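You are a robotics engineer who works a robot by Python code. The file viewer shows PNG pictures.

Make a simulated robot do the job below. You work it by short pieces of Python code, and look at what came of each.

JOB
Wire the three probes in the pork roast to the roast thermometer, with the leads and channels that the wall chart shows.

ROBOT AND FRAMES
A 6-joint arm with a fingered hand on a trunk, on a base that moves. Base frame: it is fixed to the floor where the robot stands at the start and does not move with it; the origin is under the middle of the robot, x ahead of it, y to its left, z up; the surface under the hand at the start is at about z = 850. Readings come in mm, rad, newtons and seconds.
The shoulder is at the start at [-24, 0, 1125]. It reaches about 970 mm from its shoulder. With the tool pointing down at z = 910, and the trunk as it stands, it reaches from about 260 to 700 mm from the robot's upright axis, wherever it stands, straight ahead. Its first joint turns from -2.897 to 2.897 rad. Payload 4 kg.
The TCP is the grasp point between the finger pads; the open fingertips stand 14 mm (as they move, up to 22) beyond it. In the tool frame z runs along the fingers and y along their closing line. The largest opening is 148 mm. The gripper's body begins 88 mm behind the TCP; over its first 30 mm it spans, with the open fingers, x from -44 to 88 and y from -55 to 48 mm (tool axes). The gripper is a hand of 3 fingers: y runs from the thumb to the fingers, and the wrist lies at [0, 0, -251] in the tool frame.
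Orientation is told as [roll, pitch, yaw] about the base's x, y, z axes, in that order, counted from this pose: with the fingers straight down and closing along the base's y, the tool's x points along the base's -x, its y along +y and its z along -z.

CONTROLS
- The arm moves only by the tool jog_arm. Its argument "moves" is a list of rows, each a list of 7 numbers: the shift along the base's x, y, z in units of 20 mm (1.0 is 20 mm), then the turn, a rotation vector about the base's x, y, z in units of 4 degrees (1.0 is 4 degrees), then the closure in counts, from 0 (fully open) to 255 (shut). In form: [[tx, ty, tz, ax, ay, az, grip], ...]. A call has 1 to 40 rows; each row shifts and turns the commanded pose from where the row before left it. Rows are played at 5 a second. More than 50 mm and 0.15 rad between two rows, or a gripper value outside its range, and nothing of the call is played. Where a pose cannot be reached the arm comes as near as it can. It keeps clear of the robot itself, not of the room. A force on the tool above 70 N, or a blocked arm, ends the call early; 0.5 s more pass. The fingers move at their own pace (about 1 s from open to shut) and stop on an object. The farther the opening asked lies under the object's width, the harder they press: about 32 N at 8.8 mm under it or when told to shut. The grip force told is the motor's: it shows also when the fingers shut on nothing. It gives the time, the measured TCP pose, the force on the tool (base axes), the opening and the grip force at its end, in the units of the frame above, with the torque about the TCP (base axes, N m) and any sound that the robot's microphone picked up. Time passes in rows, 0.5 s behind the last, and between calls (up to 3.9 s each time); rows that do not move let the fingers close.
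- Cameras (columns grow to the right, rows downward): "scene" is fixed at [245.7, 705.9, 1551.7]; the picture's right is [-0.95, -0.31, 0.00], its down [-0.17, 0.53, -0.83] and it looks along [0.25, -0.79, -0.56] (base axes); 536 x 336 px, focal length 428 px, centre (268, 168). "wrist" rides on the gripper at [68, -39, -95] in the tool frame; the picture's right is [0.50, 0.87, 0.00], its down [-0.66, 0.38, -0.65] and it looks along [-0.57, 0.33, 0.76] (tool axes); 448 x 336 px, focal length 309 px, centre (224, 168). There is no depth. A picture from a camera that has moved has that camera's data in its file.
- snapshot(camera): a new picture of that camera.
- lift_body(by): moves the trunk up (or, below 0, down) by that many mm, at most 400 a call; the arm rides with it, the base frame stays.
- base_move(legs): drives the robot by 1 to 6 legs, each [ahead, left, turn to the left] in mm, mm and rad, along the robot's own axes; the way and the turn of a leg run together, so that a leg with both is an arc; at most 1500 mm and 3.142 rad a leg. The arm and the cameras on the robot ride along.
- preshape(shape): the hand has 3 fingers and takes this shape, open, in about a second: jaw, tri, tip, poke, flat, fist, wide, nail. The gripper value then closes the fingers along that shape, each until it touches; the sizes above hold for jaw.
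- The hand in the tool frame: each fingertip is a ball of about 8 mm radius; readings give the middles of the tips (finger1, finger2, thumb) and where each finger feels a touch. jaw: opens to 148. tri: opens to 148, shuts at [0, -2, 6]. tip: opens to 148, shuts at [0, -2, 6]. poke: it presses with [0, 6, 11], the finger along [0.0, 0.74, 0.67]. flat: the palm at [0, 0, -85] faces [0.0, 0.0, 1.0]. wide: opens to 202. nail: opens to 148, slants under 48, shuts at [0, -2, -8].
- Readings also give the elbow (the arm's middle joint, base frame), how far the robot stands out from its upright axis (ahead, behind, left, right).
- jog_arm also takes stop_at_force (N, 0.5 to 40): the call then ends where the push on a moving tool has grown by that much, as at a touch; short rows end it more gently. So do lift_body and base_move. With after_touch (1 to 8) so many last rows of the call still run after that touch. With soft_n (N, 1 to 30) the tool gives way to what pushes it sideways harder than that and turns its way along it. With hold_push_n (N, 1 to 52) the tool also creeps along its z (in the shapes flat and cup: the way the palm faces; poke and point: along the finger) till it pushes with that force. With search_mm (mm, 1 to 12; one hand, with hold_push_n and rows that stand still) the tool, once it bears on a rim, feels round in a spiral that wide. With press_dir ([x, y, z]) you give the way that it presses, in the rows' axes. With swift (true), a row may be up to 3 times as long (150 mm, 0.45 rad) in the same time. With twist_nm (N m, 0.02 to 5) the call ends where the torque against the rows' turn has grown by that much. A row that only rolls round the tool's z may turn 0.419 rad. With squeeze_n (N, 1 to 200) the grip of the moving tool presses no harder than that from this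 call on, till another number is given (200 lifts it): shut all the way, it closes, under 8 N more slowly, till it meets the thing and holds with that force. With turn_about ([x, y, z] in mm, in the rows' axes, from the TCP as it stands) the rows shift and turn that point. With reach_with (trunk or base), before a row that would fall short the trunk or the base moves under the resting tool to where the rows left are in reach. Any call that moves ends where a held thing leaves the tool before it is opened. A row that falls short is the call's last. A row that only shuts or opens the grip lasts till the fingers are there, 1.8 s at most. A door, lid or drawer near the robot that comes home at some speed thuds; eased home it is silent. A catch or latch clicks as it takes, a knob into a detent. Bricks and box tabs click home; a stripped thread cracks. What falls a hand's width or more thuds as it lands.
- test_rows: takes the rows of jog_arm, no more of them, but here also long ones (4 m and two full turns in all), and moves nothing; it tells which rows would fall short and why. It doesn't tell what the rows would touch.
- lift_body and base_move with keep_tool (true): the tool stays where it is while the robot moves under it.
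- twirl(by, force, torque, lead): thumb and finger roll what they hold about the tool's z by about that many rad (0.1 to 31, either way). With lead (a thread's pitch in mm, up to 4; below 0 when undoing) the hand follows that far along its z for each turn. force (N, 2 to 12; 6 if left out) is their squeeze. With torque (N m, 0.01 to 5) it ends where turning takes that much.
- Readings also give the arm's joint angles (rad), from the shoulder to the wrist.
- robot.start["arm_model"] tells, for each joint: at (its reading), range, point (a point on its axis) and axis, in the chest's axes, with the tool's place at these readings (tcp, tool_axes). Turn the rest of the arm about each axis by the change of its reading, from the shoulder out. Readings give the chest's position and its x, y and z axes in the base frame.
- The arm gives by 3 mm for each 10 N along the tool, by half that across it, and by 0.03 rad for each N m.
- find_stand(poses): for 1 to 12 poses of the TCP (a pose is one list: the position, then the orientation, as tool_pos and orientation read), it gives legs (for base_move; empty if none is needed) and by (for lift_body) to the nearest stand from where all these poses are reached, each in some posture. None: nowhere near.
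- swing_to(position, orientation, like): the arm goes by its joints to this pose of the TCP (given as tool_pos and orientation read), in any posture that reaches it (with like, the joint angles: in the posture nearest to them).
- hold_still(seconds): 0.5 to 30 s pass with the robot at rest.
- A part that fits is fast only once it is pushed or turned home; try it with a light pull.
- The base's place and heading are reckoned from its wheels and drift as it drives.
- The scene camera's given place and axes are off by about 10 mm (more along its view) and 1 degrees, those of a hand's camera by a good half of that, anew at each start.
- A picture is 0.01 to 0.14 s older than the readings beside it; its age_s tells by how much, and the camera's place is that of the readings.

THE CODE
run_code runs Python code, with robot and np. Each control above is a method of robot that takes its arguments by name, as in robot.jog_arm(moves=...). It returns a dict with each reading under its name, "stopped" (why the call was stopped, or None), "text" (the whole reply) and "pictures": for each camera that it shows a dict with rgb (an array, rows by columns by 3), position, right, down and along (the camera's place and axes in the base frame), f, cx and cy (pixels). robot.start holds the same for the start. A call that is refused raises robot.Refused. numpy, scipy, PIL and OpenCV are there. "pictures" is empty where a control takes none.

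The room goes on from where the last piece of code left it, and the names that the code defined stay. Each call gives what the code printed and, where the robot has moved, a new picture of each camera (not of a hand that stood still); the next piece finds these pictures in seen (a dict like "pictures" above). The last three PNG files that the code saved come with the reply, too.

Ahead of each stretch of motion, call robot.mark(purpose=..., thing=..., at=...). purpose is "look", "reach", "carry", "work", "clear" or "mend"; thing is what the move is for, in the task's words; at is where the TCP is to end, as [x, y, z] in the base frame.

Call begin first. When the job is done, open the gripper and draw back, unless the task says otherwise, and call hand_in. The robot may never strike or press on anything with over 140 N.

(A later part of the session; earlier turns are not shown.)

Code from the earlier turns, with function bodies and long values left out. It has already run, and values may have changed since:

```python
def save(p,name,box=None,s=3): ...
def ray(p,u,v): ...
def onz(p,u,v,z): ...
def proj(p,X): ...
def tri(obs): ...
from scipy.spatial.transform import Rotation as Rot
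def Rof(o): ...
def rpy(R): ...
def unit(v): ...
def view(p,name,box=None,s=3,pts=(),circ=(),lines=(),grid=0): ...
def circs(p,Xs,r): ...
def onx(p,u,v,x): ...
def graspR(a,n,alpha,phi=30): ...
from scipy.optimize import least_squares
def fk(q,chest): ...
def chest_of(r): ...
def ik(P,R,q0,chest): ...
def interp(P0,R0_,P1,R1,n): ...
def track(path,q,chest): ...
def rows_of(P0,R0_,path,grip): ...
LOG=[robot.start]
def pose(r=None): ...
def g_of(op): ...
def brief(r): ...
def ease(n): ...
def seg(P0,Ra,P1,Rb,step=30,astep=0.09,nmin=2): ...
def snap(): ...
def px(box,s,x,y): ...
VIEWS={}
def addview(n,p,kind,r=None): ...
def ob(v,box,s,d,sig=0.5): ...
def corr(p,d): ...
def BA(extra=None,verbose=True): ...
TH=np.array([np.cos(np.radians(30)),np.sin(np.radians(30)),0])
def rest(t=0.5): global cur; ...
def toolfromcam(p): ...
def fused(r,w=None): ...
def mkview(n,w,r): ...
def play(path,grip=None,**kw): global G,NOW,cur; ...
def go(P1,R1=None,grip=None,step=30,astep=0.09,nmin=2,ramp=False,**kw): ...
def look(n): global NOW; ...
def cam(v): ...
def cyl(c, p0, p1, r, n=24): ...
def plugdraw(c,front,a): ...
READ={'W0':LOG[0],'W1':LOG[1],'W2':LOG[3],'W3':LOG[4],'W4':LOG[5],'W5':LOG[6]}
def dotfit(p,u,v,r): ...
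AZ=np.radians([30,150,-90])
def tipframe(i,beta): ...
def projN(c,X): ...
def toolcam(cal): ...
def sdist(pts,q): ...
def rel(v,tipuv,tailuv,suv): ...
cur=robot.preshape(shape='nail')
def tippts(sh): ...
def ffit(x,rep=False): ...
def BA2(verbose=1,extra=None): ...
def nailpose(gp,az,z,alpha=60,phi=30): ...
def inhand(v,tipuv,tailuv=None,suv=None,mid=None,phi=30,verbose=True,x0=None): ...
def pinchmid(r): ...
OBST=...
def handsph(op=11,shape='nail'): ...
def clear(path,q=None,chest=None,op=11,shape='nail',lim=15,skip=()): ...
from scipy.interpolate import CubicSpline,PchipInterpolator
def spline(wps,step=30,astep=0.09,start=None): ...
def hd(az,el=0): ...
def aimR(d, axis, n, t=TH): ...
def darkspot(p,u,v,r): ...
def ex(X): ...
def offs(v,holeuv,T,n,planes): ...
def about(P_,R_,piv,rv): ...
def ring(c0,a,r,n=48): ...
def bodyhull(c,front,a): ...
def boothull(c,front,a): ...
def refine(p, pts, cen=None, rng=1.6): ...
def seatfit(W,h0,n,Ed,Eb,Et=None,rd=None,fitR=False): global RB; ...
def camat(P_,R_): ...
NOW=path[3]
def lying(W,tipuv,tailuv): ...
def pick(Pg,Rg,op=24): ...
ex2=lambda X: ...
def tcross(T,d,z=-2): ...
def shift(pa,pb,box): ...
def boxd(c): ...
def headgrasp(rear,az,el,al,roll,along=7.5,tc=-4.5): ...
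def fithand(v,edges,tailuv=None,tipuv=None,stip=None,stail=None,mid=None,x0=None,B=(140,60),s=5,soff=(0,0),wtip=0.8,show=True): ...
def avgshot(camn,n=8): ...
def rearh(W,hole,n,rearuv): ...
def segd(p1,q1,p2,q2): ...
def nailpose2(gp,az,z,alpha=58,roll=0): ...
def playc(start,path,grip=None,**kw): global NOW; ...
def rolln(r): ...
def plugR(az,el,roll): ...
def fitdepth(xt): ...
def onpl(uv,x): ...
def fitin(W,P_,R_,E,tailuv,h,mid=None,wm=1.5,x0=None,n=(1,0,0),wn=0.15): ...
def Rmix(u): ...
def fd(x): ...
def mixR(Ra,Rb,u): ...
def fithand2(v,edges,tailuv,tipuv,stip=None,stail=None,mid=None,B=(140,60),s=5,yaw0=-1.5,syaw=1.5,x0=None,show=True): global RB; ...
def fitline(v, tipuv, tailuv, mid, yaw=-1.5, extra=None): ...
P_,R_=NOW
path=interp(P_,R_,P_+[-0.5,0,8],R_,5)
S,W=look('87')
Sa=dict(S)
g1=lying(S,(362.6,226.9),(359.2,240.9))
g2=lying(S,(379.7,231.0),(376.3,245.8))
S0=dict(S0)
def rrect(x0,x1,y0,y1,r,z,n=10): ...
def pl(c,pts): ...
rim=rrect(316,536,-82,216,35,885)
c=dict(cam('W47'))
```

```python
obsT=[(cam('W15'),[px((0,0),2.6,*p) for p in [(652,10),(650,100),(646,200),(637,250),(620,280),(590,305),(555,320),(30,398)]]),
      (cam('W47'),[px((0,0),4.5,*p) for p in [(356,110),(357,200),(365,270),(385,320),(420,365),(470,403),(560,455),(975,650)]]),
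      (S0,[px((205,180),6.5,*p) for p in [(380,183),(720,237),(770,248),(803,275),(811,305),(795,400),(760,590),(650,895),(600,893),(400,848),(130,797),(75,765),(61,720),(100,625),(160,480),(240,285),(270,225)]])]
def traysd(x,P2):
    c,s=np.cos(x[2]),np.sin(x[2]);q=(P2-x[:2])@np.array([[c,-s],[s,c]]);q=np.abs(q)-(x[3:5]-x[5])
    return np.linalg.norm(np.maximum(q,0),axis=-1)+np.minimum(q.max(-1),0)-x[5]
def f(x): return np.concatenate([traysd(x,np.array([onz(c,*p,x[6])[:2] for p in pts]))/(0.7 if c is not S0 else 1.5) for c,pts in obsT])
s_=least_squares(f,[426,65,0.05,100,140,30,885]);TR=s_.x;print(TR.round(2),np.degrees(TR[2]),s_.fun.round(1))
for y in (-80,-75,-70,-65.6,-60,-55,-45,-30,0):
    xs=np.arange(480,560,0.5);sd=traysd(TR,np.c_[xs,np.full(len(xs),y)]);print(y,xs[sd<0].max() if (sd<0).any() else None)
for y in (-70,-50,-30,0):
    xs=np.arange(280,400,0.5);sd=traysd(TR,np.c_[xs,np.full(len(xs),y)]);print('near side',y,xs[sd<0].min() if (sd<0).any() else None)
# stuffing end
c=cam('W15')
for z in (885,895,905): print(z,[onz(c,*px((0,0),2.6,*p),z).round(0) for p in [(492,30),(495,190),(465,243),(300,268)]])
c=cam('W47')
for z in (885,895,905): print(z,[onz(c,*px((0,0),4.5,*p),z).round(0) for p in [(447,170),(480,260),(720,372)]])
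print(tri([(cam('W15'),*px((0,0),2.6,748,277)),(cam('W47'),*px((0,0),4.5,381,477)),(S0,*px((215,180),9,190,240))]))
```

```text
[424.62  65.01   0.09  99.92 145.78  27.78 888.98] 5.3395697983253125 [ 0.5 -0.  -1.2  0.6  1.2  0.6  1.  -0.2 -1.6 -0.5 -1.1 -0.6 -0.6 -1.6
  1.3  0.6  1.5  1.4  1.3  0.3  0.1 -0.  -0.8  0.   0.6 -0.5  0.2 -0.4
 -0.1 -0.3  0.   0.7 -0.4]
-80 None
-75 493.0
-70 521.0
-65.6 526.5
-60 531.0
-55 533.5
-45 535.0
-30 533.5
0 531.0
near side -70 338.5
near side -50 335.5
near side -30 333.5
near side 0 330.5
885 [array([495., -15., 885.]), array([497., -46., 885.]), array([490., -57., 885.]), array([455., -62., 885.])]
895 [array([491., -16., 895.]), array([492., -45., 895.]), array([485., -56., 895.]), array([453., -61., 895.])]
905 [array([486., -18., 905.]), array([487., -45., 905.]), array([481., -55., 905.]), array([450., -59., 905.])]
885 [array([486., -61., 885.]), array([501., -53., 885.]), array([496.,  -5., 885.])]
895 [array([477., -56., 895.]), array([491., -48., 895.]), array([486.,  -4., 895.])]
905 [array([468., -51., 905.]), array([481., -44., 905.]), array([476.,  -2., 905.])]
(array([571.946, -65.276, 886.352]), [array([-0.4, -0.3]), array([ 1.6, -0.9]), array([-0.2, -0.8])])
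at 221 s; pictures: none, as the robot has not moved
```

```python
def trayd(c):
    sd=traysd(TR,c[...,:2]);lat=np.where(sd>0,sd,np.maximum(-sd-5,0));return np.hypot(lat,np.maximum(c[...,2]-889,0))
def stuffd(c):
    # log along the tray's x axis
    e=hd(5.3);c0=np.array([428.,-30.,882.]);q=c-c0;al=q@e;rad=np.linalg.norm(q-al[...,None]*e,axis=-1)
    u=np.stack([np.abs(al)-(69-10),rad-(31-10)],-1);return np.linalg.norm(np.maximum(u,0),axis=-1)+np.minimum(u.max(-1),0)-10
def boxd2(c,lo,hi): return np.linalg.norm(np.maximum(np.maximum(lo-c,c-hi),0),axis=-1)
def hand2(ops):
    L=[]
    for i,an in enumerate(AZ):
        rho=ops[i];e=np.array([np.cos(an),np.sin(an),0]);Z=np.array([0,0,1.])
        ch=[(rho,-8.7,9),(rho+20.3,-14.7,9.7),(38+0.85*rho,-42,11.5),(31,-88,13)]
        for j in range(3):
            for w in (0,0.25,0.5,0.75):
                c=np.array(ch[j])*(1-w)+np.array(ch[j+1])*w;L.append((f'f{i}k{j+w}',e*c[0]+Z*c[1],c[2]))
    L+=[('palm',np.array([0,0,-110.]),42),('ring',np.array([0,0,-155.]),32),('flange',np.array([0,0,-192.]),42),('wrist',np.array([0,0,-251.]),60),('cam',np.array([72,-42,-102.]),22)]
    return L
def gaps(P_,R_,ops):
    L=hand2(ops);C=np.array([P_+R_@c for _,c,_ in L]);r=np.array([x for _,_,x in L]);out={}
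    for nm,dd in (('tray',trayd(C)),('stuff',stuffd(C)),('mat',C[:,2]-849.5),('face',boxd2(C,*OBST['thermo'])),('pst',boxd2(C,*OBST['p_stuffing'])),('plugC',boxd2(C,np.array([535,-168.5,881]),np.array([573,-156.5,893])))):
        k=np.argmin(dd-r);out[nm]=(round(float((dd-r)[k]),1),L[k][0])
    return {k:v for k,v in out.items() if v[0]<8}
sa=np.array([572.2,-65.5,886.9])
qC=np.array(LOG[73]['joint angles']);ch=chest_of(cur)
def ikq(P_,R_,q0=np.array([0.5,0.7,0,1.9,1.6,0.7,-0.6])):
    q=q0
    for _ in range(3): q,e=ik(P_,R_,q,ch)
    return q.round(2),round(e,1)
pin=np.array([-6.6,-4.2,-4.2])
print('barrel pinch')
for al in (35,42):
  for psi in (30,45,60):
    R_=graspR([1,0,0],rolln(-psi),al)
    for dep in (-3,6):
        P_=sa+[dep-32.5,0,0]-R_@pin;print(al,psi,dep,gaps(P_,R_,(9,13.5,14.3)),ikq(P_,R_) if dep>0 else '')
print('groove push')
for al in (30,38,45,52):
  for psi in (40,50,60,70):
    R_=graspR([1,0,0],rolln(-psi),al)
    P_=sa+[5.5-41-7.3,0,0]+rolln(-psi)*7-R_@(-4.7*TH+[0,0,-8.7])
    print(al,psi,gaps(P_,R_,(9.3,9.3,9.3)),gaps(P_+[9,0,0],R_,(9.3,9.3,9.3)).get('face'),ikq(P_,R_))
```

```text
barrel pinch
35 30 -3 {'tray': (-2.4, 'f2k0'), 'stuff': (-6.1, 'f2k2')} 
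35 30 6 {'tray': (-0.2, 'f2k0.5'), 'stuff': (0.3, 'f2k2'), 'face': (4.9, 'f0k1')} (array([ 0.35,  0.71,  0.  ,  2.14,  2.37,  0.95, -1.3 ]), np.float64(0.0))
35 45 -3 {'tray': (-0.2, 'f2k0'), 'stuff': (2.7, 'f2k2'), 'mat': (0.9, 'f1k2')} 
35 45 6 {'tray': (3.2, 'f2k0.25'), 'stuff': (7.1, 'f2k2'), 'mat': (0.9, 'f1k2'), 'face': (4.9, 'f0k1')} (array([ 0.42,  0.78,  0.  ,  2.08,  2.2 ,  1.1 , -1.03]), np.float64(0.0))
35 60 -3 {'tray': (-0.8, 'f1k1'), 'mat': (-7.6, 'f1k2')} 
35 60 6 {'tray': (3.1, 'f1k1.25'), 'mat': (-7.6, 'f1k2'), 'face': (4.9, 'f0k1')} (array([ 0.46,  0.87,  0.  ,  2.01,  2.1 ,  1.26, -0.81]), np.float64(0.0))
42 30 -3 {'tray': (-2.0, 'f2k0'), 'stuff': (-1.4, 'f2k2')} 
42 30 6 {'tray': (0.7, 'f2k0.5'), 'stuff': (4.2, 'f2k2'), 'face': (0.6, 'f0k1')} (array([ 0.36,  0.67,  0.  ,  2.08,  2.17,  0.82, -1.14]), np.float64(0.0))
42 45 -3 {'tray': (0.1, 'f2k0'), 'stuff': (7.0, 'f2k1.75'), 'mat': (4.4, 'f1k2')} 
42 45 6 {'tray': (3.8, 'f2k0.25'), 'mat': (4.4, 'f1k2'), 'face': (0.6, 'f0k1')} (array([ 0.43,  0.76,  0.  ,  2.01,  2.01,  1.01, -0.88]), np.float64(0.0))
42 60 -3 {'tray': (0.5, 'f1k1'), 'mat': (-5.1, 'f1k2')} 
42 60 6 {'tray': (5.0, 'f1k1'), 'mat': (-5.1, 'f1k2'), 'face': (0.6, 'f0k1')} (array([ 0.48,  0.87,  0.  ,  1.93,  1.92,  1.2 , -0.68]), np.float64(0.0))
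groove push
30 40 {'tray': (-0.5, 'f2k0'), 'stuff': (-2.4, 'f2k2'), 'mat': (6.4, 'f1k2')} None (array([ 0.4 ,  0.77,  0.  ,  2.18,  2.36,  1.16, -1.23]), np.float64(0.0))
30 50 {'tray': (-0.2, 'f2k0'), 'stuff': (3.3, 'f2k1.75'), 'mat': (0.5, 'f1k2')} None (array([ 0.43,  0.82,  0.  ,  2.14,  2.27,  1.24, -1.06]), np.float64(0.0))
30 60 {'tray': (-1.9, 'f1k1'), 'mat': (-4.6, 'f1k2')} None (array([ 0.46,  0.88,  0.  ,  2.09,  2.21,  1.33, -0.91]), np.float64(0.0))
30 70 {'tray': (-5.6, 'f1k1'), 'mat': (-8.8, 'f1k2')} None (array([ 0.48,  0.94,  0.  ,  2.05,  2.16,  1.43, -0.76]), np.float64(0.0))
38 40 {'tray': (-0.5, 'f2k0'), 'stuff': (2.1, 'f2k1.75')} None (array([ 0.42,  0.73,  0.  ,  2.12,  2.16,  1.02, -1.08]), np.float64(0.0))
38 50 {'tray': (-0.2, 'f2k0'), 'stuff': (7.2, 'f2k1.75'), 'mat': (3.9, 'f1k2')} None (array([ 0.46,  0.79,  0.  ,  2.07,  2.07,  1.13, -0.92]), np.float64(0.0))
38 60 {'tray': (-0.9, 'f1k0.75'), 'mat': (-2.0, 'f1k2')} None (array([ 0.49,  0.86,  0.  ,  2.02,  2.01,  1.25, -0.78]), np.float64(0.0))
38 70 {'tray': (-4.5, 'f1k1'), 'mat': (-7.0, 'f1k2')} None (array([ 0.51,  0.93,  0.  ,  1.97,  1.98,  1.37, -0.66]), np.float64(0.0))
45 40 {'tray': (-0.5, 'f2k0'), 'stuff': (5.6, 'f2k1.75')} (4.9, 'f0k1') (array([ 0.43,  0.71,  0.  ,  2.05,  1.97,  0.93, -0.91]), np.float64(0.0))
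45 50 {'tray': (-0.2, 'f2k0'), 'mat': (6.8, 'f1k2')} (4.9, 'f0k1') (array([ 0.48,  0.78,  0.  ,  2.  ,  1.89,  1.06, -0.77]), np.float64(0.0))
45 60 {'tray': (-0.3, 'f1k0.5'), 'mat': (0.3, 'f1k2')} (4.9, 'f0k1') (array([ 0.51,  0.85,  0.  ,  1.94,  1.84,  1.2 , -0.65]), np.float64(0.0))
45 70 {'tray': (-3.4, 'f1k1'), 'mat': (-5.4, 'f1k2')} (4.9, 'f0k1') (array([ 0.53,  0.93,  0.  ,  1.88,  1.82,  1.33, -0.55]), np.float64(0.0))
52 40 {'tray': (-0.5, 'f2k0')} (1.6, 'f0k1') (array([ 0.44,  0.7 ,  0.  ,  1.97,  1.74,  0.87, -0.71]), np.float64(0.0))
52 50 {'tray': (-0.2, 'f2k0')} (1.6, 'f0k1') (array([ 0.48,  0.77,  0.  ,  1.92,  1.69,  1.03, -0.61]), np.float64(0.0))
52 60 {'tray': (-0.0, 'f2k0'), 'mat': (2.5, 'f1k2')} (1.6, 'f0k1') (array([ 0.52,  0.86,  0.  ,  1.85,  1.67,  1.18, -0.52]), np.float64(0.0))
52 70 {'tray': (-2.3, 'f1k1'), 'mat': (-3.9, 'f1k2')} (1.6, 'f0k1') (array([ 0.54,  0.94,  0.  ,  1.79,  1.66,  1.33, -0.43]), np.float64(0.0))
at 221 s; pictures: none, as the robot has not moved
```

```python
P_,R_=NOW
path=interp(P_,R_,P_+[0,0,4.5],R_,3)+[(P_+[0,0,4.5],R_)]*2
robot.mark(purpose='work',thing='yellow lead plug in the pork probe (light pull)',at=[float(v) for v in P_+[0,0,3]])
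play(path,255,stop_at_force=3.5,squeeze_n=20)
S,W=look('88');READ['W88']=cur
view(W,'a.png',(140,60,340,230),5)
P_,R_=NOW
tg,ag,azg=g1
Pg,Rg=nailpose2(tg+ag*20.3,azg-np.radians(12),856.5,60,0);Ph=Pg+[0,0,26]
azE=np.degrees(azg)-12
def wayturn(P0,R0_,pts,az0,az1,al0,al1,n,u0=0.06,u1=0.95):
    Ps=np.array([P0]+pts,float);c=np.r_[0,np.cumsum(np.linalg.norm(np.diff(Ps,axis=0),axis=1))];fp=PchipInterpolator(c/c[-1],Ps)
    out=[];Rs=graspR(hd(az0),[0,0,1],al0);E=R0_@Rs.T;ev=Rot.from_matrix(E).as_rotvec()
    def trap(u,a=0.15):
        u=np.clip(u,0,1);v=1/(1-a)
        return v*u*u/(2*a) if u<a else (1-v*(1-u)**2/(2*a) if u>1-a else v*(u-a/2))
    for k in range(1,n+1):
        u=k/n;w=trap((u-u0)/(u1-u0))
        R=graspR(hd(az0+(az1-az0)*w),[0,0,1],al0+(al1-al0)*w)
        out.append((fp(trap(u,0.1)),Rot.from_rotvec(ev*(1-w)).as_matrix()@R))
    return out
pts=[P_+[-6,3,45],np.array([345,110,1085.]),np.array([295,0,1040.]),np.array([270,-85,950.]),Ph]
path=wayturn(P_,R_,pts,156,azE,109,60,39,u0=0.04,u1=1.0)
rows=np.array(rows_of(P_,R_,path,200));print(np.linalg.norm(rows[:,3:6],axis=1).max()*4*np.pi/180,np.linalg.norm(rows[:,:3],axis=1).max()*20)
Q=clear(path+[(Pg-[0,0,4],Rg)],op=24,lim=25)
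print(robot.test_rows(moves=rows_of(P_,R_,path+[(Pg-[0,0,4],Rg)],200))['text'][:500])
```

```text
t: 223.5
tool_pos: [386.6, 145.7, 1024.3]
orientation: [-0.173, -0.286, 0.13]
wrist_force: [0.2, 0.1, -2.3]
mean force: [-0.57, 0.37, -0.7]
torque: [0.01, 0.01, -0.02]
gripper_width: 0.1
grip_force: 14.2
fingertips: [[2.9, 1.4, -7.3], [-6.3, 4.7, -8.0], [-0.4, -7.0, -7.3]]
joint angles: [-0.518, 0.087, 0.0, 2.175, -0.578, 0.639, -0.723]
joints allow a turn about the tool's z of: [3.665, -2.269]
trunk travel left (down, up): [-275.0, 42.0]
chest position: [-54.2, 1.0, 1128.5]
log 101 fused [ 385.9  145.9 1023.7] aim [ 386.4  146.5 1023.5]
pose [ 385.6  145.4 1023.8]
0.14452350119308346 15.065192719667532
clearance {'tray': (-12.0, 'f2k2', 39), 'table': (-5.5, 'f2k1', 39)}
ik err 101.6 max dq [0.05 0.09 0.   0.05 0.19 0.07 0.34] q end [ 0.22  0.36  0.    2.34 -0.49  0.5   3.  ] min|q6| 0.36 q5 -0.92 0.08
would fall short: row 27, 28, 29, 30, 31, 36, 37, 39, 40 (row 27: joint 3 at its end (1 is at the shoulder); short by 15.0 mm and 0.14 rad; another posture of the arm reaches the last pose; with reach_with the robot looks for a place from which the rows are in reach)
fingertips at the last pose, as now bent (base frame): [[263.0, -103.0, 863.0], [258.0, -96.0, 860.0], [271.0, -99.0, 858.0]]
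at 224 s; pictures: scene, wrist, a.png
```

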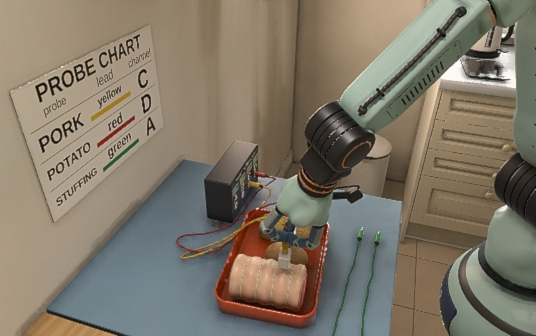

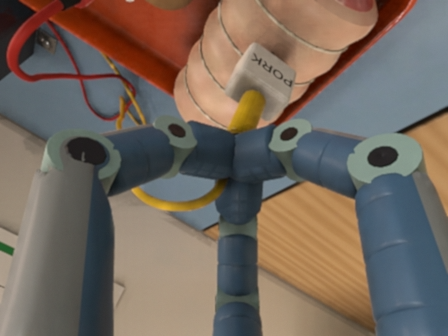

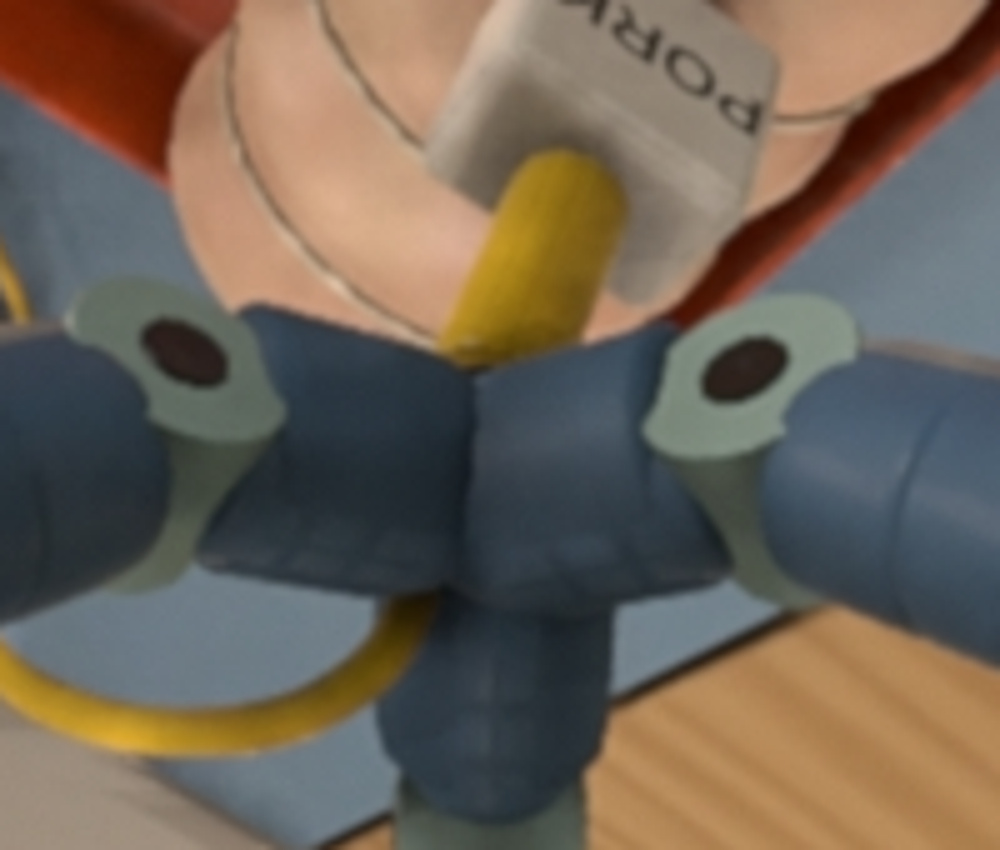

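```python
def ikfree(P_,R_,q0,chest=None):
    chest=chest or ch;idx=[0,1,3,4,5,6]
    def f(x):
        q=np.zeros(7);q[idx]=x;p,r=fk(q,chest)[:2]
        return np.r_[p-P_,200*Rot.from_matrix(r@R_.T).as_rotvec()]
    s=least_squares(f,np.array(q0)[idx]);q=np.zeros(7);q[idx]=s.x;return q,np.linalg.norm(s.fun)
ch=chest_of(cur)
for nm,g in (('g1',g1),('g2',g2)):
  for yw in (12,0,-12):
    Pq,Rq=nailpose2(g[0]+g[1]*20.3,g[2]+np.radians(yw),856.5,60,0)
    q,e=ikfree(Pq,Rq,[0.0,0.3,0,2.3,-1.0,0.6,3.3]);print(nm,yw,q.round(2),round(e,1),'q7-2pi',round(q[6]-2*np.pi,2))
```

```text
g1 12 [-0.06  0.43  0.    2.59 -1.72  0.53  4.21] 0.0 q7-2pi -2.07
g1 0 [-0.07  0.45  0.    2.51 -1.41  0.54  4.09] 0.0 q7-2pi -2.19
g1 -12 [-0.05  0.46  0.    2.44 -1.13  0.57  4.  ] 0.0 q7-2pi -2.28
g2 12 [-0.09  0.43  0.    2.7  -1.84  0.55  4.4 ] 0.0 q7-2pi -1.88
g2 0 [-0.08  0.43  0.    2.62 -1.53  0.53  4.28] 0.0 q7-2pi -2.0
g2 -12 [-0.07  0.44  0.    2.55 -1.24  0.54  4.17] 0.0 q7-2pi -2.12
at 224 s; pictures: none, as the robot has not moved
```

```python
S,W=look('89')
view(S,'s.png',box=(0,0,536,336),s=3)
print(robot.start['arm_model'])
print(cur['text'])
```

```text
pose [ 385.6  145.4 1023.8]
{'at': [-0.74683, 0.0185, 0.0, 1.76976, -0.09512, 1.25646, -0.79831], 'range': [[-2.86234, 2.86234], [-1.46608, 2.05949], [0.0, 0.0], [0.03491, 2.56563], [-2.86234, 2.86234], [-2.00713, 2.00713], [-3.00197, 3.00197]], 'point': [[30.0, 0.0, -167.5], [30.0, 0.0, 0.0], [31.5, 1.4, 112.3], [63.0, 30.5, 373.6], [148.2, 109.5, 386.9], [316.6, 265.4, 336.2], [325.9, 265.4, 266.8]], 'axis': [[0.0, 0.0, -1.0], [-0.6794, 0.7338, 0.0], [0.0, 0.0, 0.0], [-0.6794, 0.7338, 0.0], [0.7165, 0.6634, -0.2158], [-0.6913, 0.7166, -0.0927], [0.1329, 0.0, -0.9911]], 'slides': [False, False, False, False, False, False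, False], 'tcp': [350.0, 265.4, 87.7], 'tool_axes': [[-0.9911, 0.0005, -0.1329], [0.0005, 1.0, 0.0001], [0.1329, 0.0, -0.9911]]}
t: 223.5
tool_pos: [386.6, 145.7, 1024.3]
orientation: [-0.173, -0.286, 0.13]
wrist_force: [0.2, 0.1, -2.3]
mean force: [-0.57, 0.37, -0.7]
torque: [0.01, 0.01, -0.02]
gripper_width: 0.1
grip_force: 14.2
shape: nail
fingertips: [[2.9, 1.4, -7.3], [-6.3, 4.7, -8.0], [-0.4, -7.0, -7.3]]
joint angles: [-0.518, 0.087, 0.0, 2.175, -0.578, 0.639, -0.723]
elbow: [86.2, 36.4, 1482.0]
joints allow a turn about the tool's z of: [3.665, -2.269]
trunk travel left (down, up): [-275.0, 42.0]
robot x, y, heading: [0.7, -4.6, 0.004]
stands out: [429.0, 278.0, 352.0, 260.0]
chest position: [-54.2, 1.0, 1128.5]
chest axes: [[0.9912, 0.0, -0.1326], [0.0, 1.0, -0.0002], [0.1326, 0.0002, 0.9912]]
at 224 s; pictures: s.png
```

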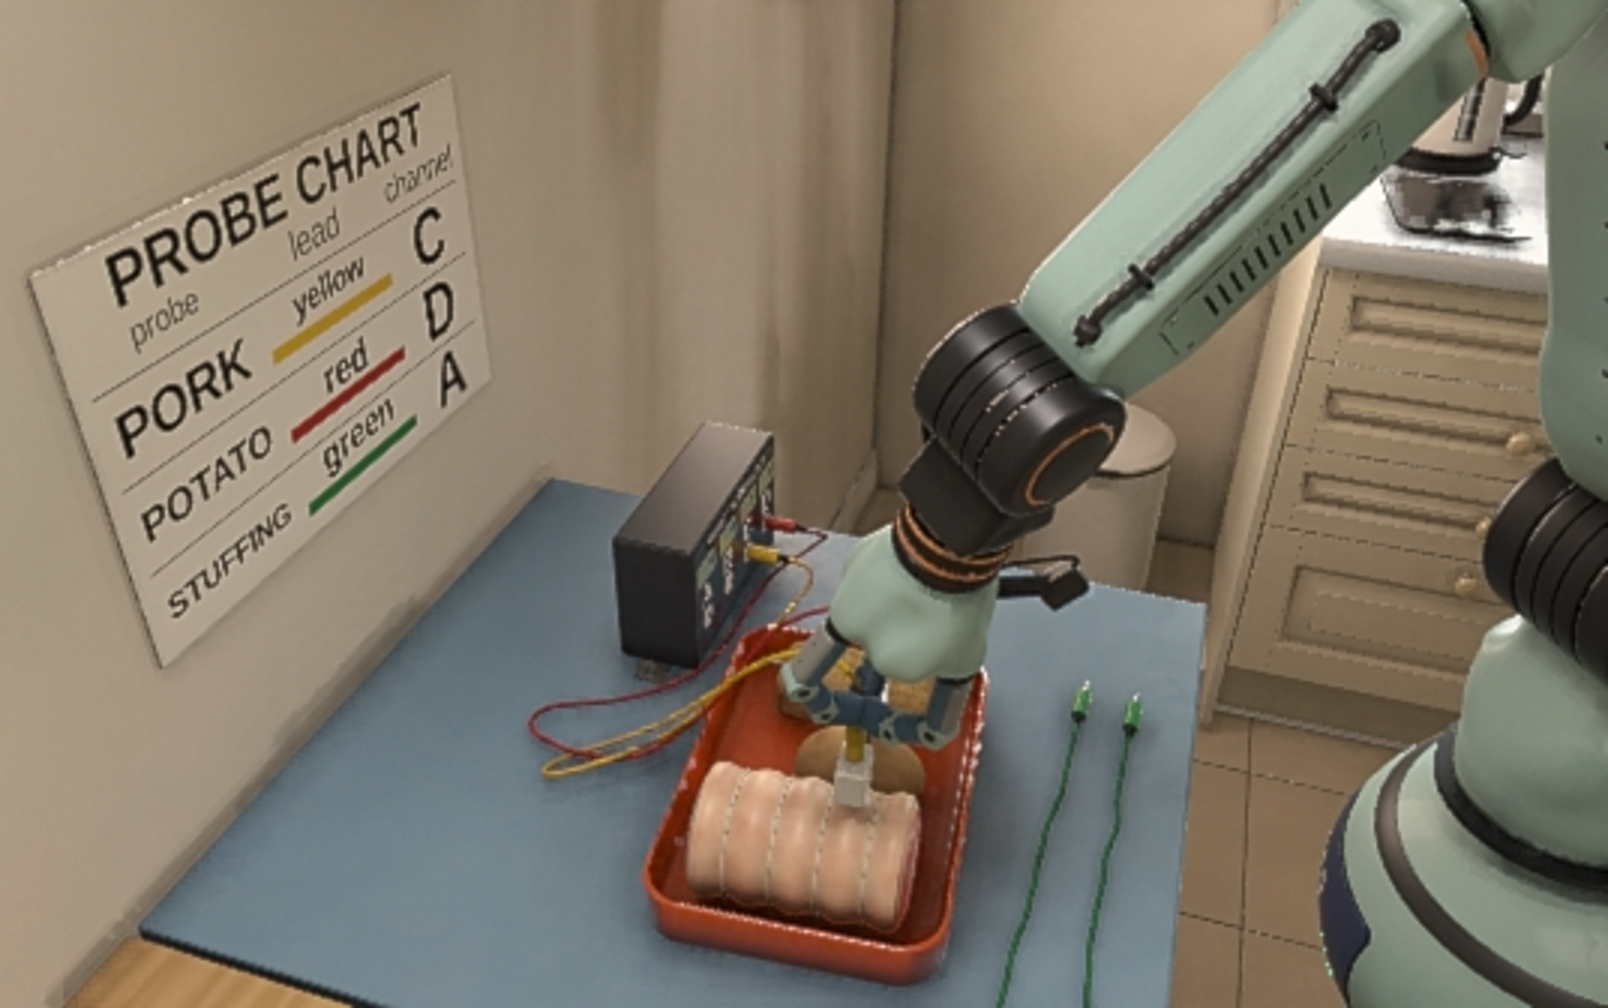

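```python
view(W,'w.png',s=3)
print(g1,g2,TR)
```

```text
(array([265.092, -75.865, 855.5  ]), array([-0.015, -1.   ,  0.   ]), np.float64(-1.5856263308951963)) (array([224.978, -73.545, 855.5  ]), array([-0.038, -0.999,  0.   ]), np.float64(-1.6092079858873507)) [424.622  65.009   0.093  99.916 145.782  27.778 888.984]
at 224 s; pictures: w.png
```

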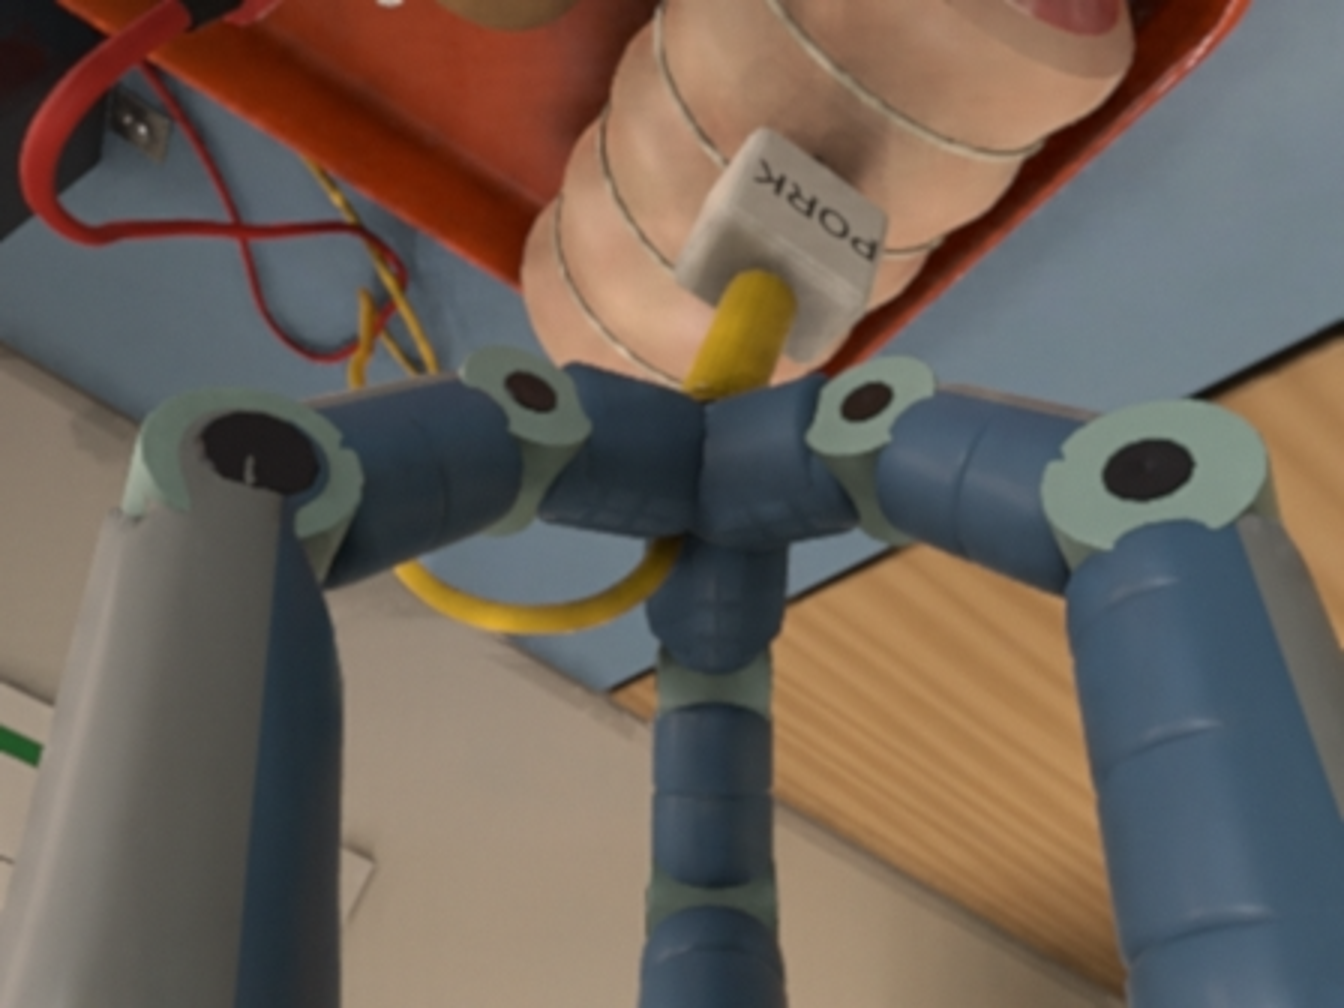

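```python
chest=chest_of(cur);qn=np.array(cur['joint angles'])
def flip(q,s5=1,s7=1):
    q=q.copy();q[4]+=s5*np.pi;q[5]*=-1;q[6]+=s7*np.pi;return q
t1,a1,az1=g1
Pg,Rg=nailpose2(t1+a1*20.3,az1,856.5,60,0)
Ph,Rh=nailpose2(t1+a1*20.3,az1-np.radians(12),882.5,60,0)
qg,e=ik(Pg,Rg,np.array([-0.07,0.45,0,2.51,1.73,-0.54,0.95]),chest);print(qg.round(2),e,Pg)
qh,e=ik(Ph,Rh,qg,chest);print(qh.round(2),e,Ph)
Pu=NOW[0]+[-5,-3,50];qu,e=ik(Pu,NOW[1],qn,chest);print(qu.round(2))
for u in np.linspace(0,1,11):
    q=qu+(qh-qu)*u;p,r,pts=fk(q,chest);print(round(u,1),p.round(0),'z',r[:,2].round(2),'wrist',pts[5].round(0),q.round(2))
RA=graspR([1,0,0],rolln(-48),45);PA=sa+[-60,0,0]
qA=ikq(PA,RA,np.array([0.43,0.76,0,2.0,2.0,1.0,-0.88]))[0];print(qA)
for u in np.linspace(0,1,11):
    q=qg+(qA-qg)*u;p,r,pts=fk(q,chest);print(round(u,1),p.round(0),'z',r[:,2].round(2),'wrist',pts[5].round(0),q.round(2))
```

```text
[-0.07  0.45  0.    2.51  1.73 -0.54  0.95] 2.621560142061098e-13 [ 264.667 -104.57   856.5  ]
[-0.05  0.38  0.    2.45  2.11 -0.6   0.74] 2.815843496406948e-13 [ 262.921 -104.36   882.5  ]
[-0.52 -0.01  0.    2.13 -0.49  0.77 -0.83]
0.0 [ 381.  142. 1074.] z [ 0.3  -0.13 -0.94] wrist [ 305.  176. 1311.] [-0.52 -0.01  0.    2.13 -0.49  0.77 -0.83]
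0.1 [ 370.  171. 1042.] z [ 0.23  0.03 -0.97] wrist [ 313.  163. 1286.] [-0.48  0.03  0.    2.16 -0.23  0.63 -0.67]
0.2 [ 372.  192. 1020.] z [ 0.21  0.17 -0.96] wrist [ 319.  149. 1261.] [-0.43  0.07  0.    2.19  0.03  0.49 -0.52]
0.3 [ 387.  199. 1005.] z [ 0.26  0.26 -0.93] wrist [ 322.  134. 1238.] [-0.38  0.11  0.    2.22  0.29  0.36 -0.36]
0.4 [409. 187. 990.] z [ 0.34  0.28 -0.9 ] wrist [ 324.  117. 1215.] [-0.34  0.14  0.    2.26  0.55  0.22 -0.2 ]
0.5 [429. 156. 972.] z [ 0.42  0.22 -0.88] wrist [ 323.  101. 1193.] [-0.29  0.18  0.    2.29  0.81  0.08 -0.04]
0.6 [438. 107. 951.] z [ 0.47  0.09 -0.88] wrist [ 321.   84. 1172.] [-0.24  0.22  0.    2.32  1.07 -0.05  0.11]
0.7 [428.  47. 928.] z [ 0.45 -0.08 -0.89] wrist [ 316.   67. 1152.] [-0.19  0.26  0.    2.35  1.33 -0.19  0.27]
0.8 [394. -15. 907.] z [ 0.34 -0.26 -0.9 ] wrist [ 309.   50. 1133.] [-0.15  0.3   0.    2.39  1.59 -0.33  0.43]
0.9 [338. -69. 890.] z [ 0.15 -0.41 -0.9 ] wrist [ 301.   34. 1116.] [-0.1   0.34  0.    2.42  1.85 -0.47  0.58]
1.0 [ 263. -104.  882.] z [-0.11 -0.49 -0.87] wrist [ 291.   18. 1100.] [-0.05  0.38  0.    2.45  2.11 -0.6   0.74]
[ 0.49  0.75  0.    2.09  1.92  1.06 -0.87]
0.0 [ 265. -105.  856.] z [-0.01 -0.5  -0.87] wrist [ 267.   21. 1074.] [-0.07  0.45  0.    2.51  1.73 -0.54  0.95]
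0.1 [279. -86. 833.] z [-0.01 -0.36 -0.93] wrist [ 280.    4. 1067.] [-0.01  0.48  0.    2.47  1.75 -0.38  0.77]
0.2 [297. -68. 816.] z [ 0.02 -0.22 -0.98] wrist [ 292.  -13. 1060.] [ 0.04  0.51  0.    2.43  1.77 -0.22  0.59]
0.3 [320. -52. 804.] z [ 0.07 -0.08 -0.99] wrist [ 303.  -33. 1053.] [ 0.1   0.54  0.    2.39  1.79 -0.06  0.41]
0.4 [346. -39. 798.] z [ 0.13  0.06 -0.99] wrist [ 313.  -53. 1046.] [0.16 0.57 0.   2.34 1.81 0.1  0.22]
0.5 [375. -29. 799.] z [ 0.21  0.18 -0.96] wrist [ 321.  -75. 1039.] [0.21 0.6  0.   2.3  1.83 0.26 0.04]
0.6 [405. -25. 806.] z [ 0.31  0.29 -0.91] wrist [ 328.  -98. 1032.] [ 0.27  0.63  0.    2.26  1.84  0.42 -0.14]
0.7 [436. -26. 818.] z [ 0.41  0.38 -0.83] wrist [ 332. -122. 1026.] [ 0.32  0.66  0.    2.22  1.86  0.58 -0.32]
0.8 [465. -34. 836.] z [ 0.52  0.45 -0.73] wrist [ 335. -146. 1019.] [ 0.38  0.69  0.    2.17  1.88  0.74 -0.51]
0.9 [491. -48. 859.] z [ 0.62  0.5  -0.61] wrist [ 336. -172. 1012.] [ 0.43  0.72  0.    2.13  1.9   0.9  -0.69]
1.0 [513. -67. 886.] z [ 0.71  0.52 -0.48] wrist [ 335. -198. 1005.] [ 0.49  0.75  0.    2.09  1.92  1.06 -0.87]
at 224 s; pictures: none, as the robot has not moved
```

```python
from scipy.sparse import lil_matrix
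IDX=[0,1,3,4,5,6]
def full(x): q=np.zeros(7);q[IDX]=x;return q
def jopt(q0,q1,pts,n,chest,wp=0.02,q4max=2.52,extra=None,hold=0):
    P0=fk(q0,chest)[0];P1=fk(q1,chest)[0]
    Ps=np.array([P0]+pts+[P1],float);c=np.r_[0,np.cumsum(np.linalg.norm(np.diff(Ps,axis=0),axis=1))];fp=PchipInterpolator(c/c[-1],Ps)
    def trap(u,a=0.15):
        v=1/(1-a);return v*u*u/(2*a) if u<a else (1-v*(1-u)**2/(2*a) if u>1-a else v*(u-a/2))
    us=np.array([trap(k/n) for k in range(1,n)]);D=fp(us)
    X0=np.array([(q0+(q1-q0)*u)[IDX] for u in us])
    def f(x):
        Q=np.vstack([q0[IDX],q0[IDX],x.reshape(-1,6),q1[IDX],q1[IDX]]);r=[]
        for k in range(n-1):
            q=full(Q[k+2]);p,R_,_=fk(q,chest)
            ex=extra(k+1,p,R_,q) if extra else []
            r.append(np.r_[(p-D[k])*wp,(Q[k+3]-2*Q[k+2]+Q[k+1])*25,(Q[k+2]-Q[k+1])*4,50*max(0,q[3]-q4max),ex])
        m=len(r[0])
        return np.r_[np.concatenate(r),(Q[2]-Q[1])*25,(Q[-2]-Q[-3])*25]
    r0=f(X0.ravel());m=(len(r0)-12)//(n-1);Sx=lil_matrix((len(r0),6*(n-1)))
    for k in range(n-1): Sx[k*m:(k+1)*m,max(0,6*(k-1)):min(6*(n-1),6*(k+2))]=1
    Sx[-12:-6,:6]=1;Sx[-6:,-6:]=1
    s=least_squares(f,X0.ravel(),jac_sparsity=Sx,max_nfev=60)
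    Q=[full(x) for x in s.x.reshape(-1,6)]+[q1]
    return np.array(Q),[fk(q,chest)[:2] for q in Q]
def steps(P0,R0_,path):
    L=[(P0,R0_)]+list(path)
    return np.array([[np.linalg.norm(b[0]-a[0]),Rot.from_matrix(b[1]@a[1].T).magnitude()] for a,b in zip(L,L[1:])])
def clearQ(Q,chest,op=24,lim=30,skip=()):
    worst={};HS=handsph(op,'nail')
    for k,q in enumerate(Q):
        P_,R_,pts=fk(q,chest)
        L=[(n,P_+R_@c,r) for n,c,r in HS]+[('fore',pts[3]+(pts[5]-pts[3])*w,48) for w in (0,.25,.5,.75)]
        C=np.array([c for _,c,_ in L]);r=np.array([x for _,_,x in L])
        for on,(lo,hi) in OBST.items():
            if on in skip: continue
            dd=(trayd(C) if on=='tray' else np.linalg.norm(np.maximum(np.maximum(lo-C,C-hi),0),axis=1))-r;j=np.argmin(dd)
            if dd[j]<worst.get(on,(1e9,))[0]: worst[on]=(round(float(dd[j]),1),L[j][0],k)
    print({k:v for k,v in worst.items() if v[0]<lim})
OBST['plugPork']=(np.array([380.,125,984]),np.array([450.,153,1060]))
OBST['plugPot']=(np.array([394.,35,959]),np.array([460.,61,1040]))
OBST['plugC']=(np.array([535,-168.5,881.]),np.array([573,-156.5,893.]))
Pu=NOW[0]+[-9,4,42];qu,e=ik(Pu,NOW[1],qn,chest)
Q,path=jopt(qu,qh,[[345,140,1085],[310,80,1045],[290,-10,975],[270,-85,915]],35,chest)
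st=steps(Pu,NOW[1],path)
for q,(p,r),s in zip(Q,path,st): print(p.round(0),r[:,2].round(2),q[IDX].round(2),s.round(2))
clearQ(Q,chest)
```

```text
[ 375.  149. 1068.] [ 0.3  -0.13 -0.95] [-0.54 -0.01  2.14 -0.5   0.76 -0.78] [2.81 0.02]
[ 371.  149. 1071.] [ 0.29 -0.12 -0.95] [-0.54 -0.02  2.15 -0.47  0.76 -0.76] [4.91 0.05]
[ 366.  148. 1075.] [ 0.28 -0.1  -0.95] [-0.53 -0.04  2.15 -0.44  0.76 -0.74] [6.35 0.06]
[ 360.  145. 1078.] [ 0.27 -0.08 -0.96] [-0.52 -0.06  2.16 -0.39  0.77 -0.71] [7.25 0.08]
[ 353.  142. 1080.] [ 0.25 -0.06 -0.97] [-0.5  -0.08  2.17 -0.35  0.77 -0.67] [7.89 0.09]
[ 346.  137. 1080.] [ 0.23 -0.04 -0.97] [-0.48 -0.1   2.19 -0.29  0.77 -0.63] [8.75 0.1 ]
[ 339.  130. 1078.] [ 0.2  -0.03 -0.98] [-0.44 -0.12  2.2  -0.24  0.77 -0.59] [10.07  0.12]
[ 332.  122. 1074.] [ 0.17 -0.01 -0.98] [-0.41 -0.13  2.22 -0.18  0.77 -0.54] [11.56  0.13]
[ 325.  112. 1068.] [ 0.15  0.01 -0.99] [-0.36 -0.13  2.24 -0.12  0.77 -0.49] [12.78  0.14]
[ 320.  102. 1061.] [ 0.12  0.03 -0.99] [-0.31 -0.13  2.26 -0.06  0.77 -0.44] [13.46  0.15]
[ 315.   92. 1054.] [ 0.09  0.06 -0.99] [-0.26 -0.13  2.28 -0.    0.76 -0.39] [13.58  0.15]
[ 310.   82. 1047.] [ 0.08  0.08 -0.99] [-0.2  -0.13  2.3   0.06  0.75 -0.34] [13.33  0.16]
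[ 307.   71. 1040.] [ 0.06  0.11 -0.99] [-0.14 -0.12  2.32  0.13  0.74 -0.28] [13.    0.16]
[ 304.   61. 1033.] [ 0.06  0.14 -0.99] [-0.08 -0.12  2.34  0.19  0.72 -0.23] [12.78  0.17]
[ 301.   51. 1025.] [ 0.06  0.17 -0.98] [-0.02 -0.11  2.36  0.26  0.71 -0.17] [12.68  0.17]
[ 299.   41. 1018.] [ 0.06  0.2  -0.98] [ 0.03 -0.1   2.39  0.33  0.69 -0.11] [12.64  0.18]
[ 297.   32. 1010.] [ 0.07  0.23 -0.97] [ 0.09 -0.09  2.41  0.4   0.67 -0.05] [12.63  0.18]
[ 295.   23. 1001.] [ 0.09  0.25 -0.96] [ 0.14 -0.07  2.43  0.48  0.65  0.  ] [12.64  0.18]
[294.  14. 992.] [ 0.11  0.26 -0.96] [ 0.19 -0.05  2.46  0.56  0.62  0.06] [12.7   0.18]
[295.   6. 982.] [ 0.14  0.27 -0.95] [ 0.23 -0.03  2.48  0.64  0.58  0.12] [12.95  0.18]
[297.  -3. 972.] [ 0.17  0.27 -0.95] [ 0.27 -0.    2.5   0.73  0.54  0.17] [13.61  0.18]
[302. -12. 961.] [ 0.2   0.26 -0.94] [0.29 0.03 2.51 0.82 0.49 0.23] [14.99  0.18]
[309. -23. 950.] [ 0.24  0.23 -0.94] [0.3  0.06 2.52 0.93 0.42 0.29] [17.04  0.18]
[319. -35. 939.] [ 0.27  0.19 -0.95] [0.3  0.1  2.52 1.04 0.35 0.34] [18.82  0.18]
[326. -48. 927.] [ 0.29  0.12 -0.95] [0.29 0.14 2.52 1.16 0.26 0.39] [19.03  0.18]
[330. -61. 916.] [ 0.29  0.05 -0.96] [0.26 0.17 2.52 1.29 0.16 0.44] [18.14  0.18]
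[329. -74. 905.] [ 0.27 -0.04 -0.96] [0.23 0.2  2.52 1.41 0.05 0.49] [16.84  0.17]
[322. -85. 896.] [ 0.24 -0.13 -0.96] [ 0.19  0.23  2.52  1.54 -0.06  0.54] [15.96  0.17]
[311. -94. 889.] [ 0.18 -0.22 -0.96] [ 0.14  0.26  2.52  1.67 -0.17  0.58] [16.13  0.16]
[ 296. -101.  884.] [ 0.11 -0.29 -0.95] [ 0.1   0.28  2.52  1.78 -0.28  0.62] [16.38  0.14]
[ 283. -104.  881.] [ 0.05 -0.36 -0.93] [ 0.05  0.3   2.51  1.88 -0.37  0.66] [14.27  0.13]
[ 273. -106.  881.] [-0.01 -0.41 -0.91] [ 0.01  0.33  2.5   1.97 -0.46  0.69] [10.1   0.11]
[ 267. -106.  882.] [-0.06 -0.45 -0.89] [-0.02  0.35  2.48  2.03 -0.53  0.71] [6.05 0.08]
[ 264. -105.  882.] [-0.09 -0.47 -0.88] [-0.04  0.37  2.46  2.08 -0.58  0.73] [3.04 0.06]
[ 263. -104.  882.] [-0.11 -0.49 -0.87] [-0.05  0.38  2.45  2.11 -0.6   0.74] [1.16 0.03]
{'tray': (1.4, 'f2k1', 29), 'stuff': (14.7, 'f2k1', 27), 'table': (24.5, 'f2k1', 34), 'plugPork': (10.5, 'f2k0', 0)}
at 224 s; pictures: none, as the robot has not moved
```

```python
HS24=handsph(24,'nail');HC=np.array([c for _,c,_ in HS24]);HR=np.array([r for _,_,r in HS24])
def boxd(C,lo,hi): return np.linalg.norm(np.maximum(np.maximum(lo-C,C-hi),0),axis=1)
def ex1(k,p,R_,q):
    C=p+HC@R_.T
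    return [0.1*max(0,28-(trayd(C)-HR).min())]+[0.1*max(0,30-(boxd(C,*OBST[n])-HR).min()) for n in ('p_stuffing','plugPot','stuff')]
def retime(Q,q0,chest,n,amax=0.143,a=0.1):
    QQ=np.vstack([q0,Q]);cs=CubicSpline(np.arange(len(QQ)),QQ);t=np.linspace(0,len(QQ)-1,400);F=[fk(q,chest)[:2] for q in cs(t)]
    st=steps(*F[0],F[1:]);c=np.r_[0,np.cumsum(np.hypot(st[:,0]/60,st[:,1]/0.15))]
    def trap(u):
        v=1/(1-a);return v*u*u/(2*a) if u<a else (1-v*(1-u)**2/(2*a) if u>1-a else v*(u-a/2))
    tt=np.interp([trap(k/n)*c[-1] for k in range(1,n+1)],c,t);Qn=cs(tt);return Qn,[fk(q,chest)[:2] for q in Qn]
Q,path=jopt(qu,qh,[[350,135,1085],[325,55,1060],[335,-40,1000],[315,-105,935]],30,chest,wp=0.015,extra=ex1)
Q,path=retime(Q,qu,chest,40,a=0.07)
st=steps(Pu,NOW[1],path)
for q,(p,r),s in zip(Q,path,st): print(p.round(0),r[:,2].round(2),q[IDX].round(2),s.round(3))
clearQ(Q,chest)
```

```text
[ 375.  149. 1067.] [ 0.3  -0.13 -0.95] [-0.54 -0.01  2.14 -0.5   0.75 -0.78] [2.035 0.023]
[ 371.  146. 1071.] [ 0.29 -0.11 -0.95] [-0.53 -0.03  2.15 -0.46  0.75 -0.76] [5.849 0.068]
[ 365.  141. 1075.] [ 0.28 -0.08 -0.96] [-0.5  -0.06  2.17 -0.4   0.73 -0.72] [9.253 0.113]
[ 359.  133. 1078.] [ 0.27 -0.05 -0.96] [-0.47 -0.09  2.19 -0.34  0.72 -0.68] [10.248  0.127]
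[ 353.  125. 1078.] [ 0.26 -0.02 -0.97] [-0.43 -0.12  2.22 -0.27  0.71 -0.64] [10.322  0.127]
[ 347.  116. 1078.] [ 0.25  0.01 -0.97] [-0.39 -0.14  2.24 -0.21  0.69 -0.61] [10.454  0.127]
[ 342.  107. 1076.] [ 0.24  0.03 -0.97] [-0.34 -0.16  2.26 -0.15  0.68 -0.57] [10.491  0.127]
[ 338.   98. 1074.] [ 0.24  0.05 -0.97] [-0.3  -0.18  2.29 -0.1   0.66 -0.53] [10.392  0.127]
[ 334.   89. 1071.] [ 0.24  0.07 -0.97] [-0.25 -0.19  2.31 -0.04  0.65 -0.49] [10.183  0.127]
[ 332.   80. 1068.] [ 0.24  0.09 -0.97] [-0.21 -0.2   2.33  0.02  0.63 -0.45] [9.903 0.127]
[ 329.   71. 1064.] [ 0.24  0.1  -0.97] [-0.16 -0.21  2.35  0.08  0.61 -0.41] [9.606 0.128]
[ 328.   63. 1060.] [ 0.25  0.12 -0.96] [-0.12 -0.21  2.37  0.13  0.59 -0.37] [9.333 0.128]
[ 326.   55. 1056.] [ 0.26  0.13 -0.96] [-0.08 -0.22  2.39  0.19  0.57 -0.34] [9.12  0.128]
[ 326.   47. 1052.] [ 0.27  0.14 -0.95] [-0.04 -0.22  2.41  0.25  0.55 -0.3 ] [8.985 0.128]
[ 326.   39. 1048.] [ 0.28  0.15 -0.95] [ 0.   -0.22  2.43  0.31  0.53 -0.26] [8.932 0.128]
[ 326.   31. 1043.] [ 0.29  0.16 -0.94] [ 0.04 -0.21  2.45  0.37  0.5  -0.22] [8.948 0.128]
[ 327.   24. 1039.] [ 0.31  0.16 -0.94] [ 0.07 -0.2   2.46  0.43  0.48 -0.18] [9.028 0.128]
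[ 329.   16. 1034.] [ 0.33  0.16 -0.93] [ 0.1  -0.19  2.48  0.49  0.45 -0.14] [9.178 0.128]
[ 331.    8. 1029.] [ 0.34  0.16 -0.93] [ 0.13 -0.18  2.49  0.56  0.43 -0.1 ] [9.387 0.128]
[ 334.    1. 1023.] [ 0.36  0.15 -0.92] [ 0.15 -0.17  2.5   0.62  0.4  -0.07] [9.657 0.127]
[ 338.   -7. 1018.] [ 0.38  0.14 -0.92] [ 0.17 -0.15  2.51  0.69  0.36 -0.03] [10.057  0.127]
[ 342.  -15. 1013.] [ 0.39  0.13 -0.91] [ 0.19 -0.13  2.51  0.76  0.33  0.02] [10.543  0.127]
[ 347.  -23. 1007.] [ 0.41  0.11 -0.91] [ 0.2  -0.11  2.52  0.83  0.29  0.06] [11.031  0.127]
[ 351.  -32. 1001.] [ 0.42  0.09 -0.9 ] [ 0.21 -0.08  2.52  0.9   0.25  0.1 ] [11.469  0.127]
[356. -41. 995.] [ 0.43  0.06 -0.9 ] [ 0.22 -0.06  2.52  0.98  0.21  0.14] [11.78   0.126]
[359. -50. 989.] [ 0.44  0.03 -0.9 ] [ 0.22 -0.04  2.52  1.05  0.17  0.18] [11.964  0.126]
[361. -60. 982.] [ 0.44 -0.01 -0.9 ] [ 0.22 -0.01  2.52  1.13  0.12  0.22] [12.073  0.126]
[362. -70. 974.] [ 0.43 -0.05 -0.9 ] [0.21 0.01 2.52 1.21 0.07 0.26] [12.151  0.126]
[361. -79. 966.] [ 0.42 -0.1  -0.9 ] [0.21 0.04 2.52 1.29 0.02 0.31] [12.229  0.126]
[358. -88. 958.] [ 0.4  -0.14 -0.91] [ 0.19  0.06  2.52  1.37 -0.04  0.35] [12.348  0.126]
[353. -96. 950.] [ 0.37 -0.19 -0.91] [ 0.18  0.09  2.52  1.45 -0.1   0.39] [12.587  0.126]
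[ 346. -103.  942.] [ 0.33 -0.24 -0.91] [ 0.16  0.11  2.52  1.54 -0.16  0.44] [13.06   0.126]
[ 336. -109.  934.] [ 0.29 -0.28 -0.92] [ 0.14  0.14  2.52  1.63 -0.22  0.48] [13.905  0.125]
[ 324. -114.  926.] [ 0.23 -0.33 -0.92] [ 0.12  0.16  2.52  1.71 -0.29  0.53] [15.206  0.124]
[ 309. -117.  919.] [ 0.17 -0.37 -0.91] [ 0.09  0.19  2.52  1.8  -0.36  0.57] [16.724  0.123]
[ 293. -119.  911.] [ 0.09 -0.41 -0.91] [ 0.06  0.23  2.52  1.88 -0.43  0.62] [18.424  0.121]
[ 275. -118.  902.] [ 0.01 -0.44 -0.9 ] [ 0.03  0.27  2.51  1.97 -0.5   0.66] [20.188  0.119]
[ 259. -115.  893.] [-0.07 -0.47 -0.88] [-0.01  0.32  2.5   2.05 -0.56  0.7 ] [18.238  0.105]
[ 256. -109.  885.] [-0.12 -0.49 -0.87] [-0.04  0.36  2.47  2.1  -0.6   0.73] [10.779  0.061]
[ 263. -104.  882.] [-0.11 -0.49 -0.87] [-0.05  0.38  2.45  2.11 -0.6   0.74] [8.478 0.007]
{'tray': (12.4, 'f2k2', 39), 'table': (24.5, 'f2k1', 39), 'plugPork': (9.8, 'f2k0', 0), 'plugPot': (28.9, 'f0k1', 19)}
at 224 s; pictures: none, as the robot has not moved
```

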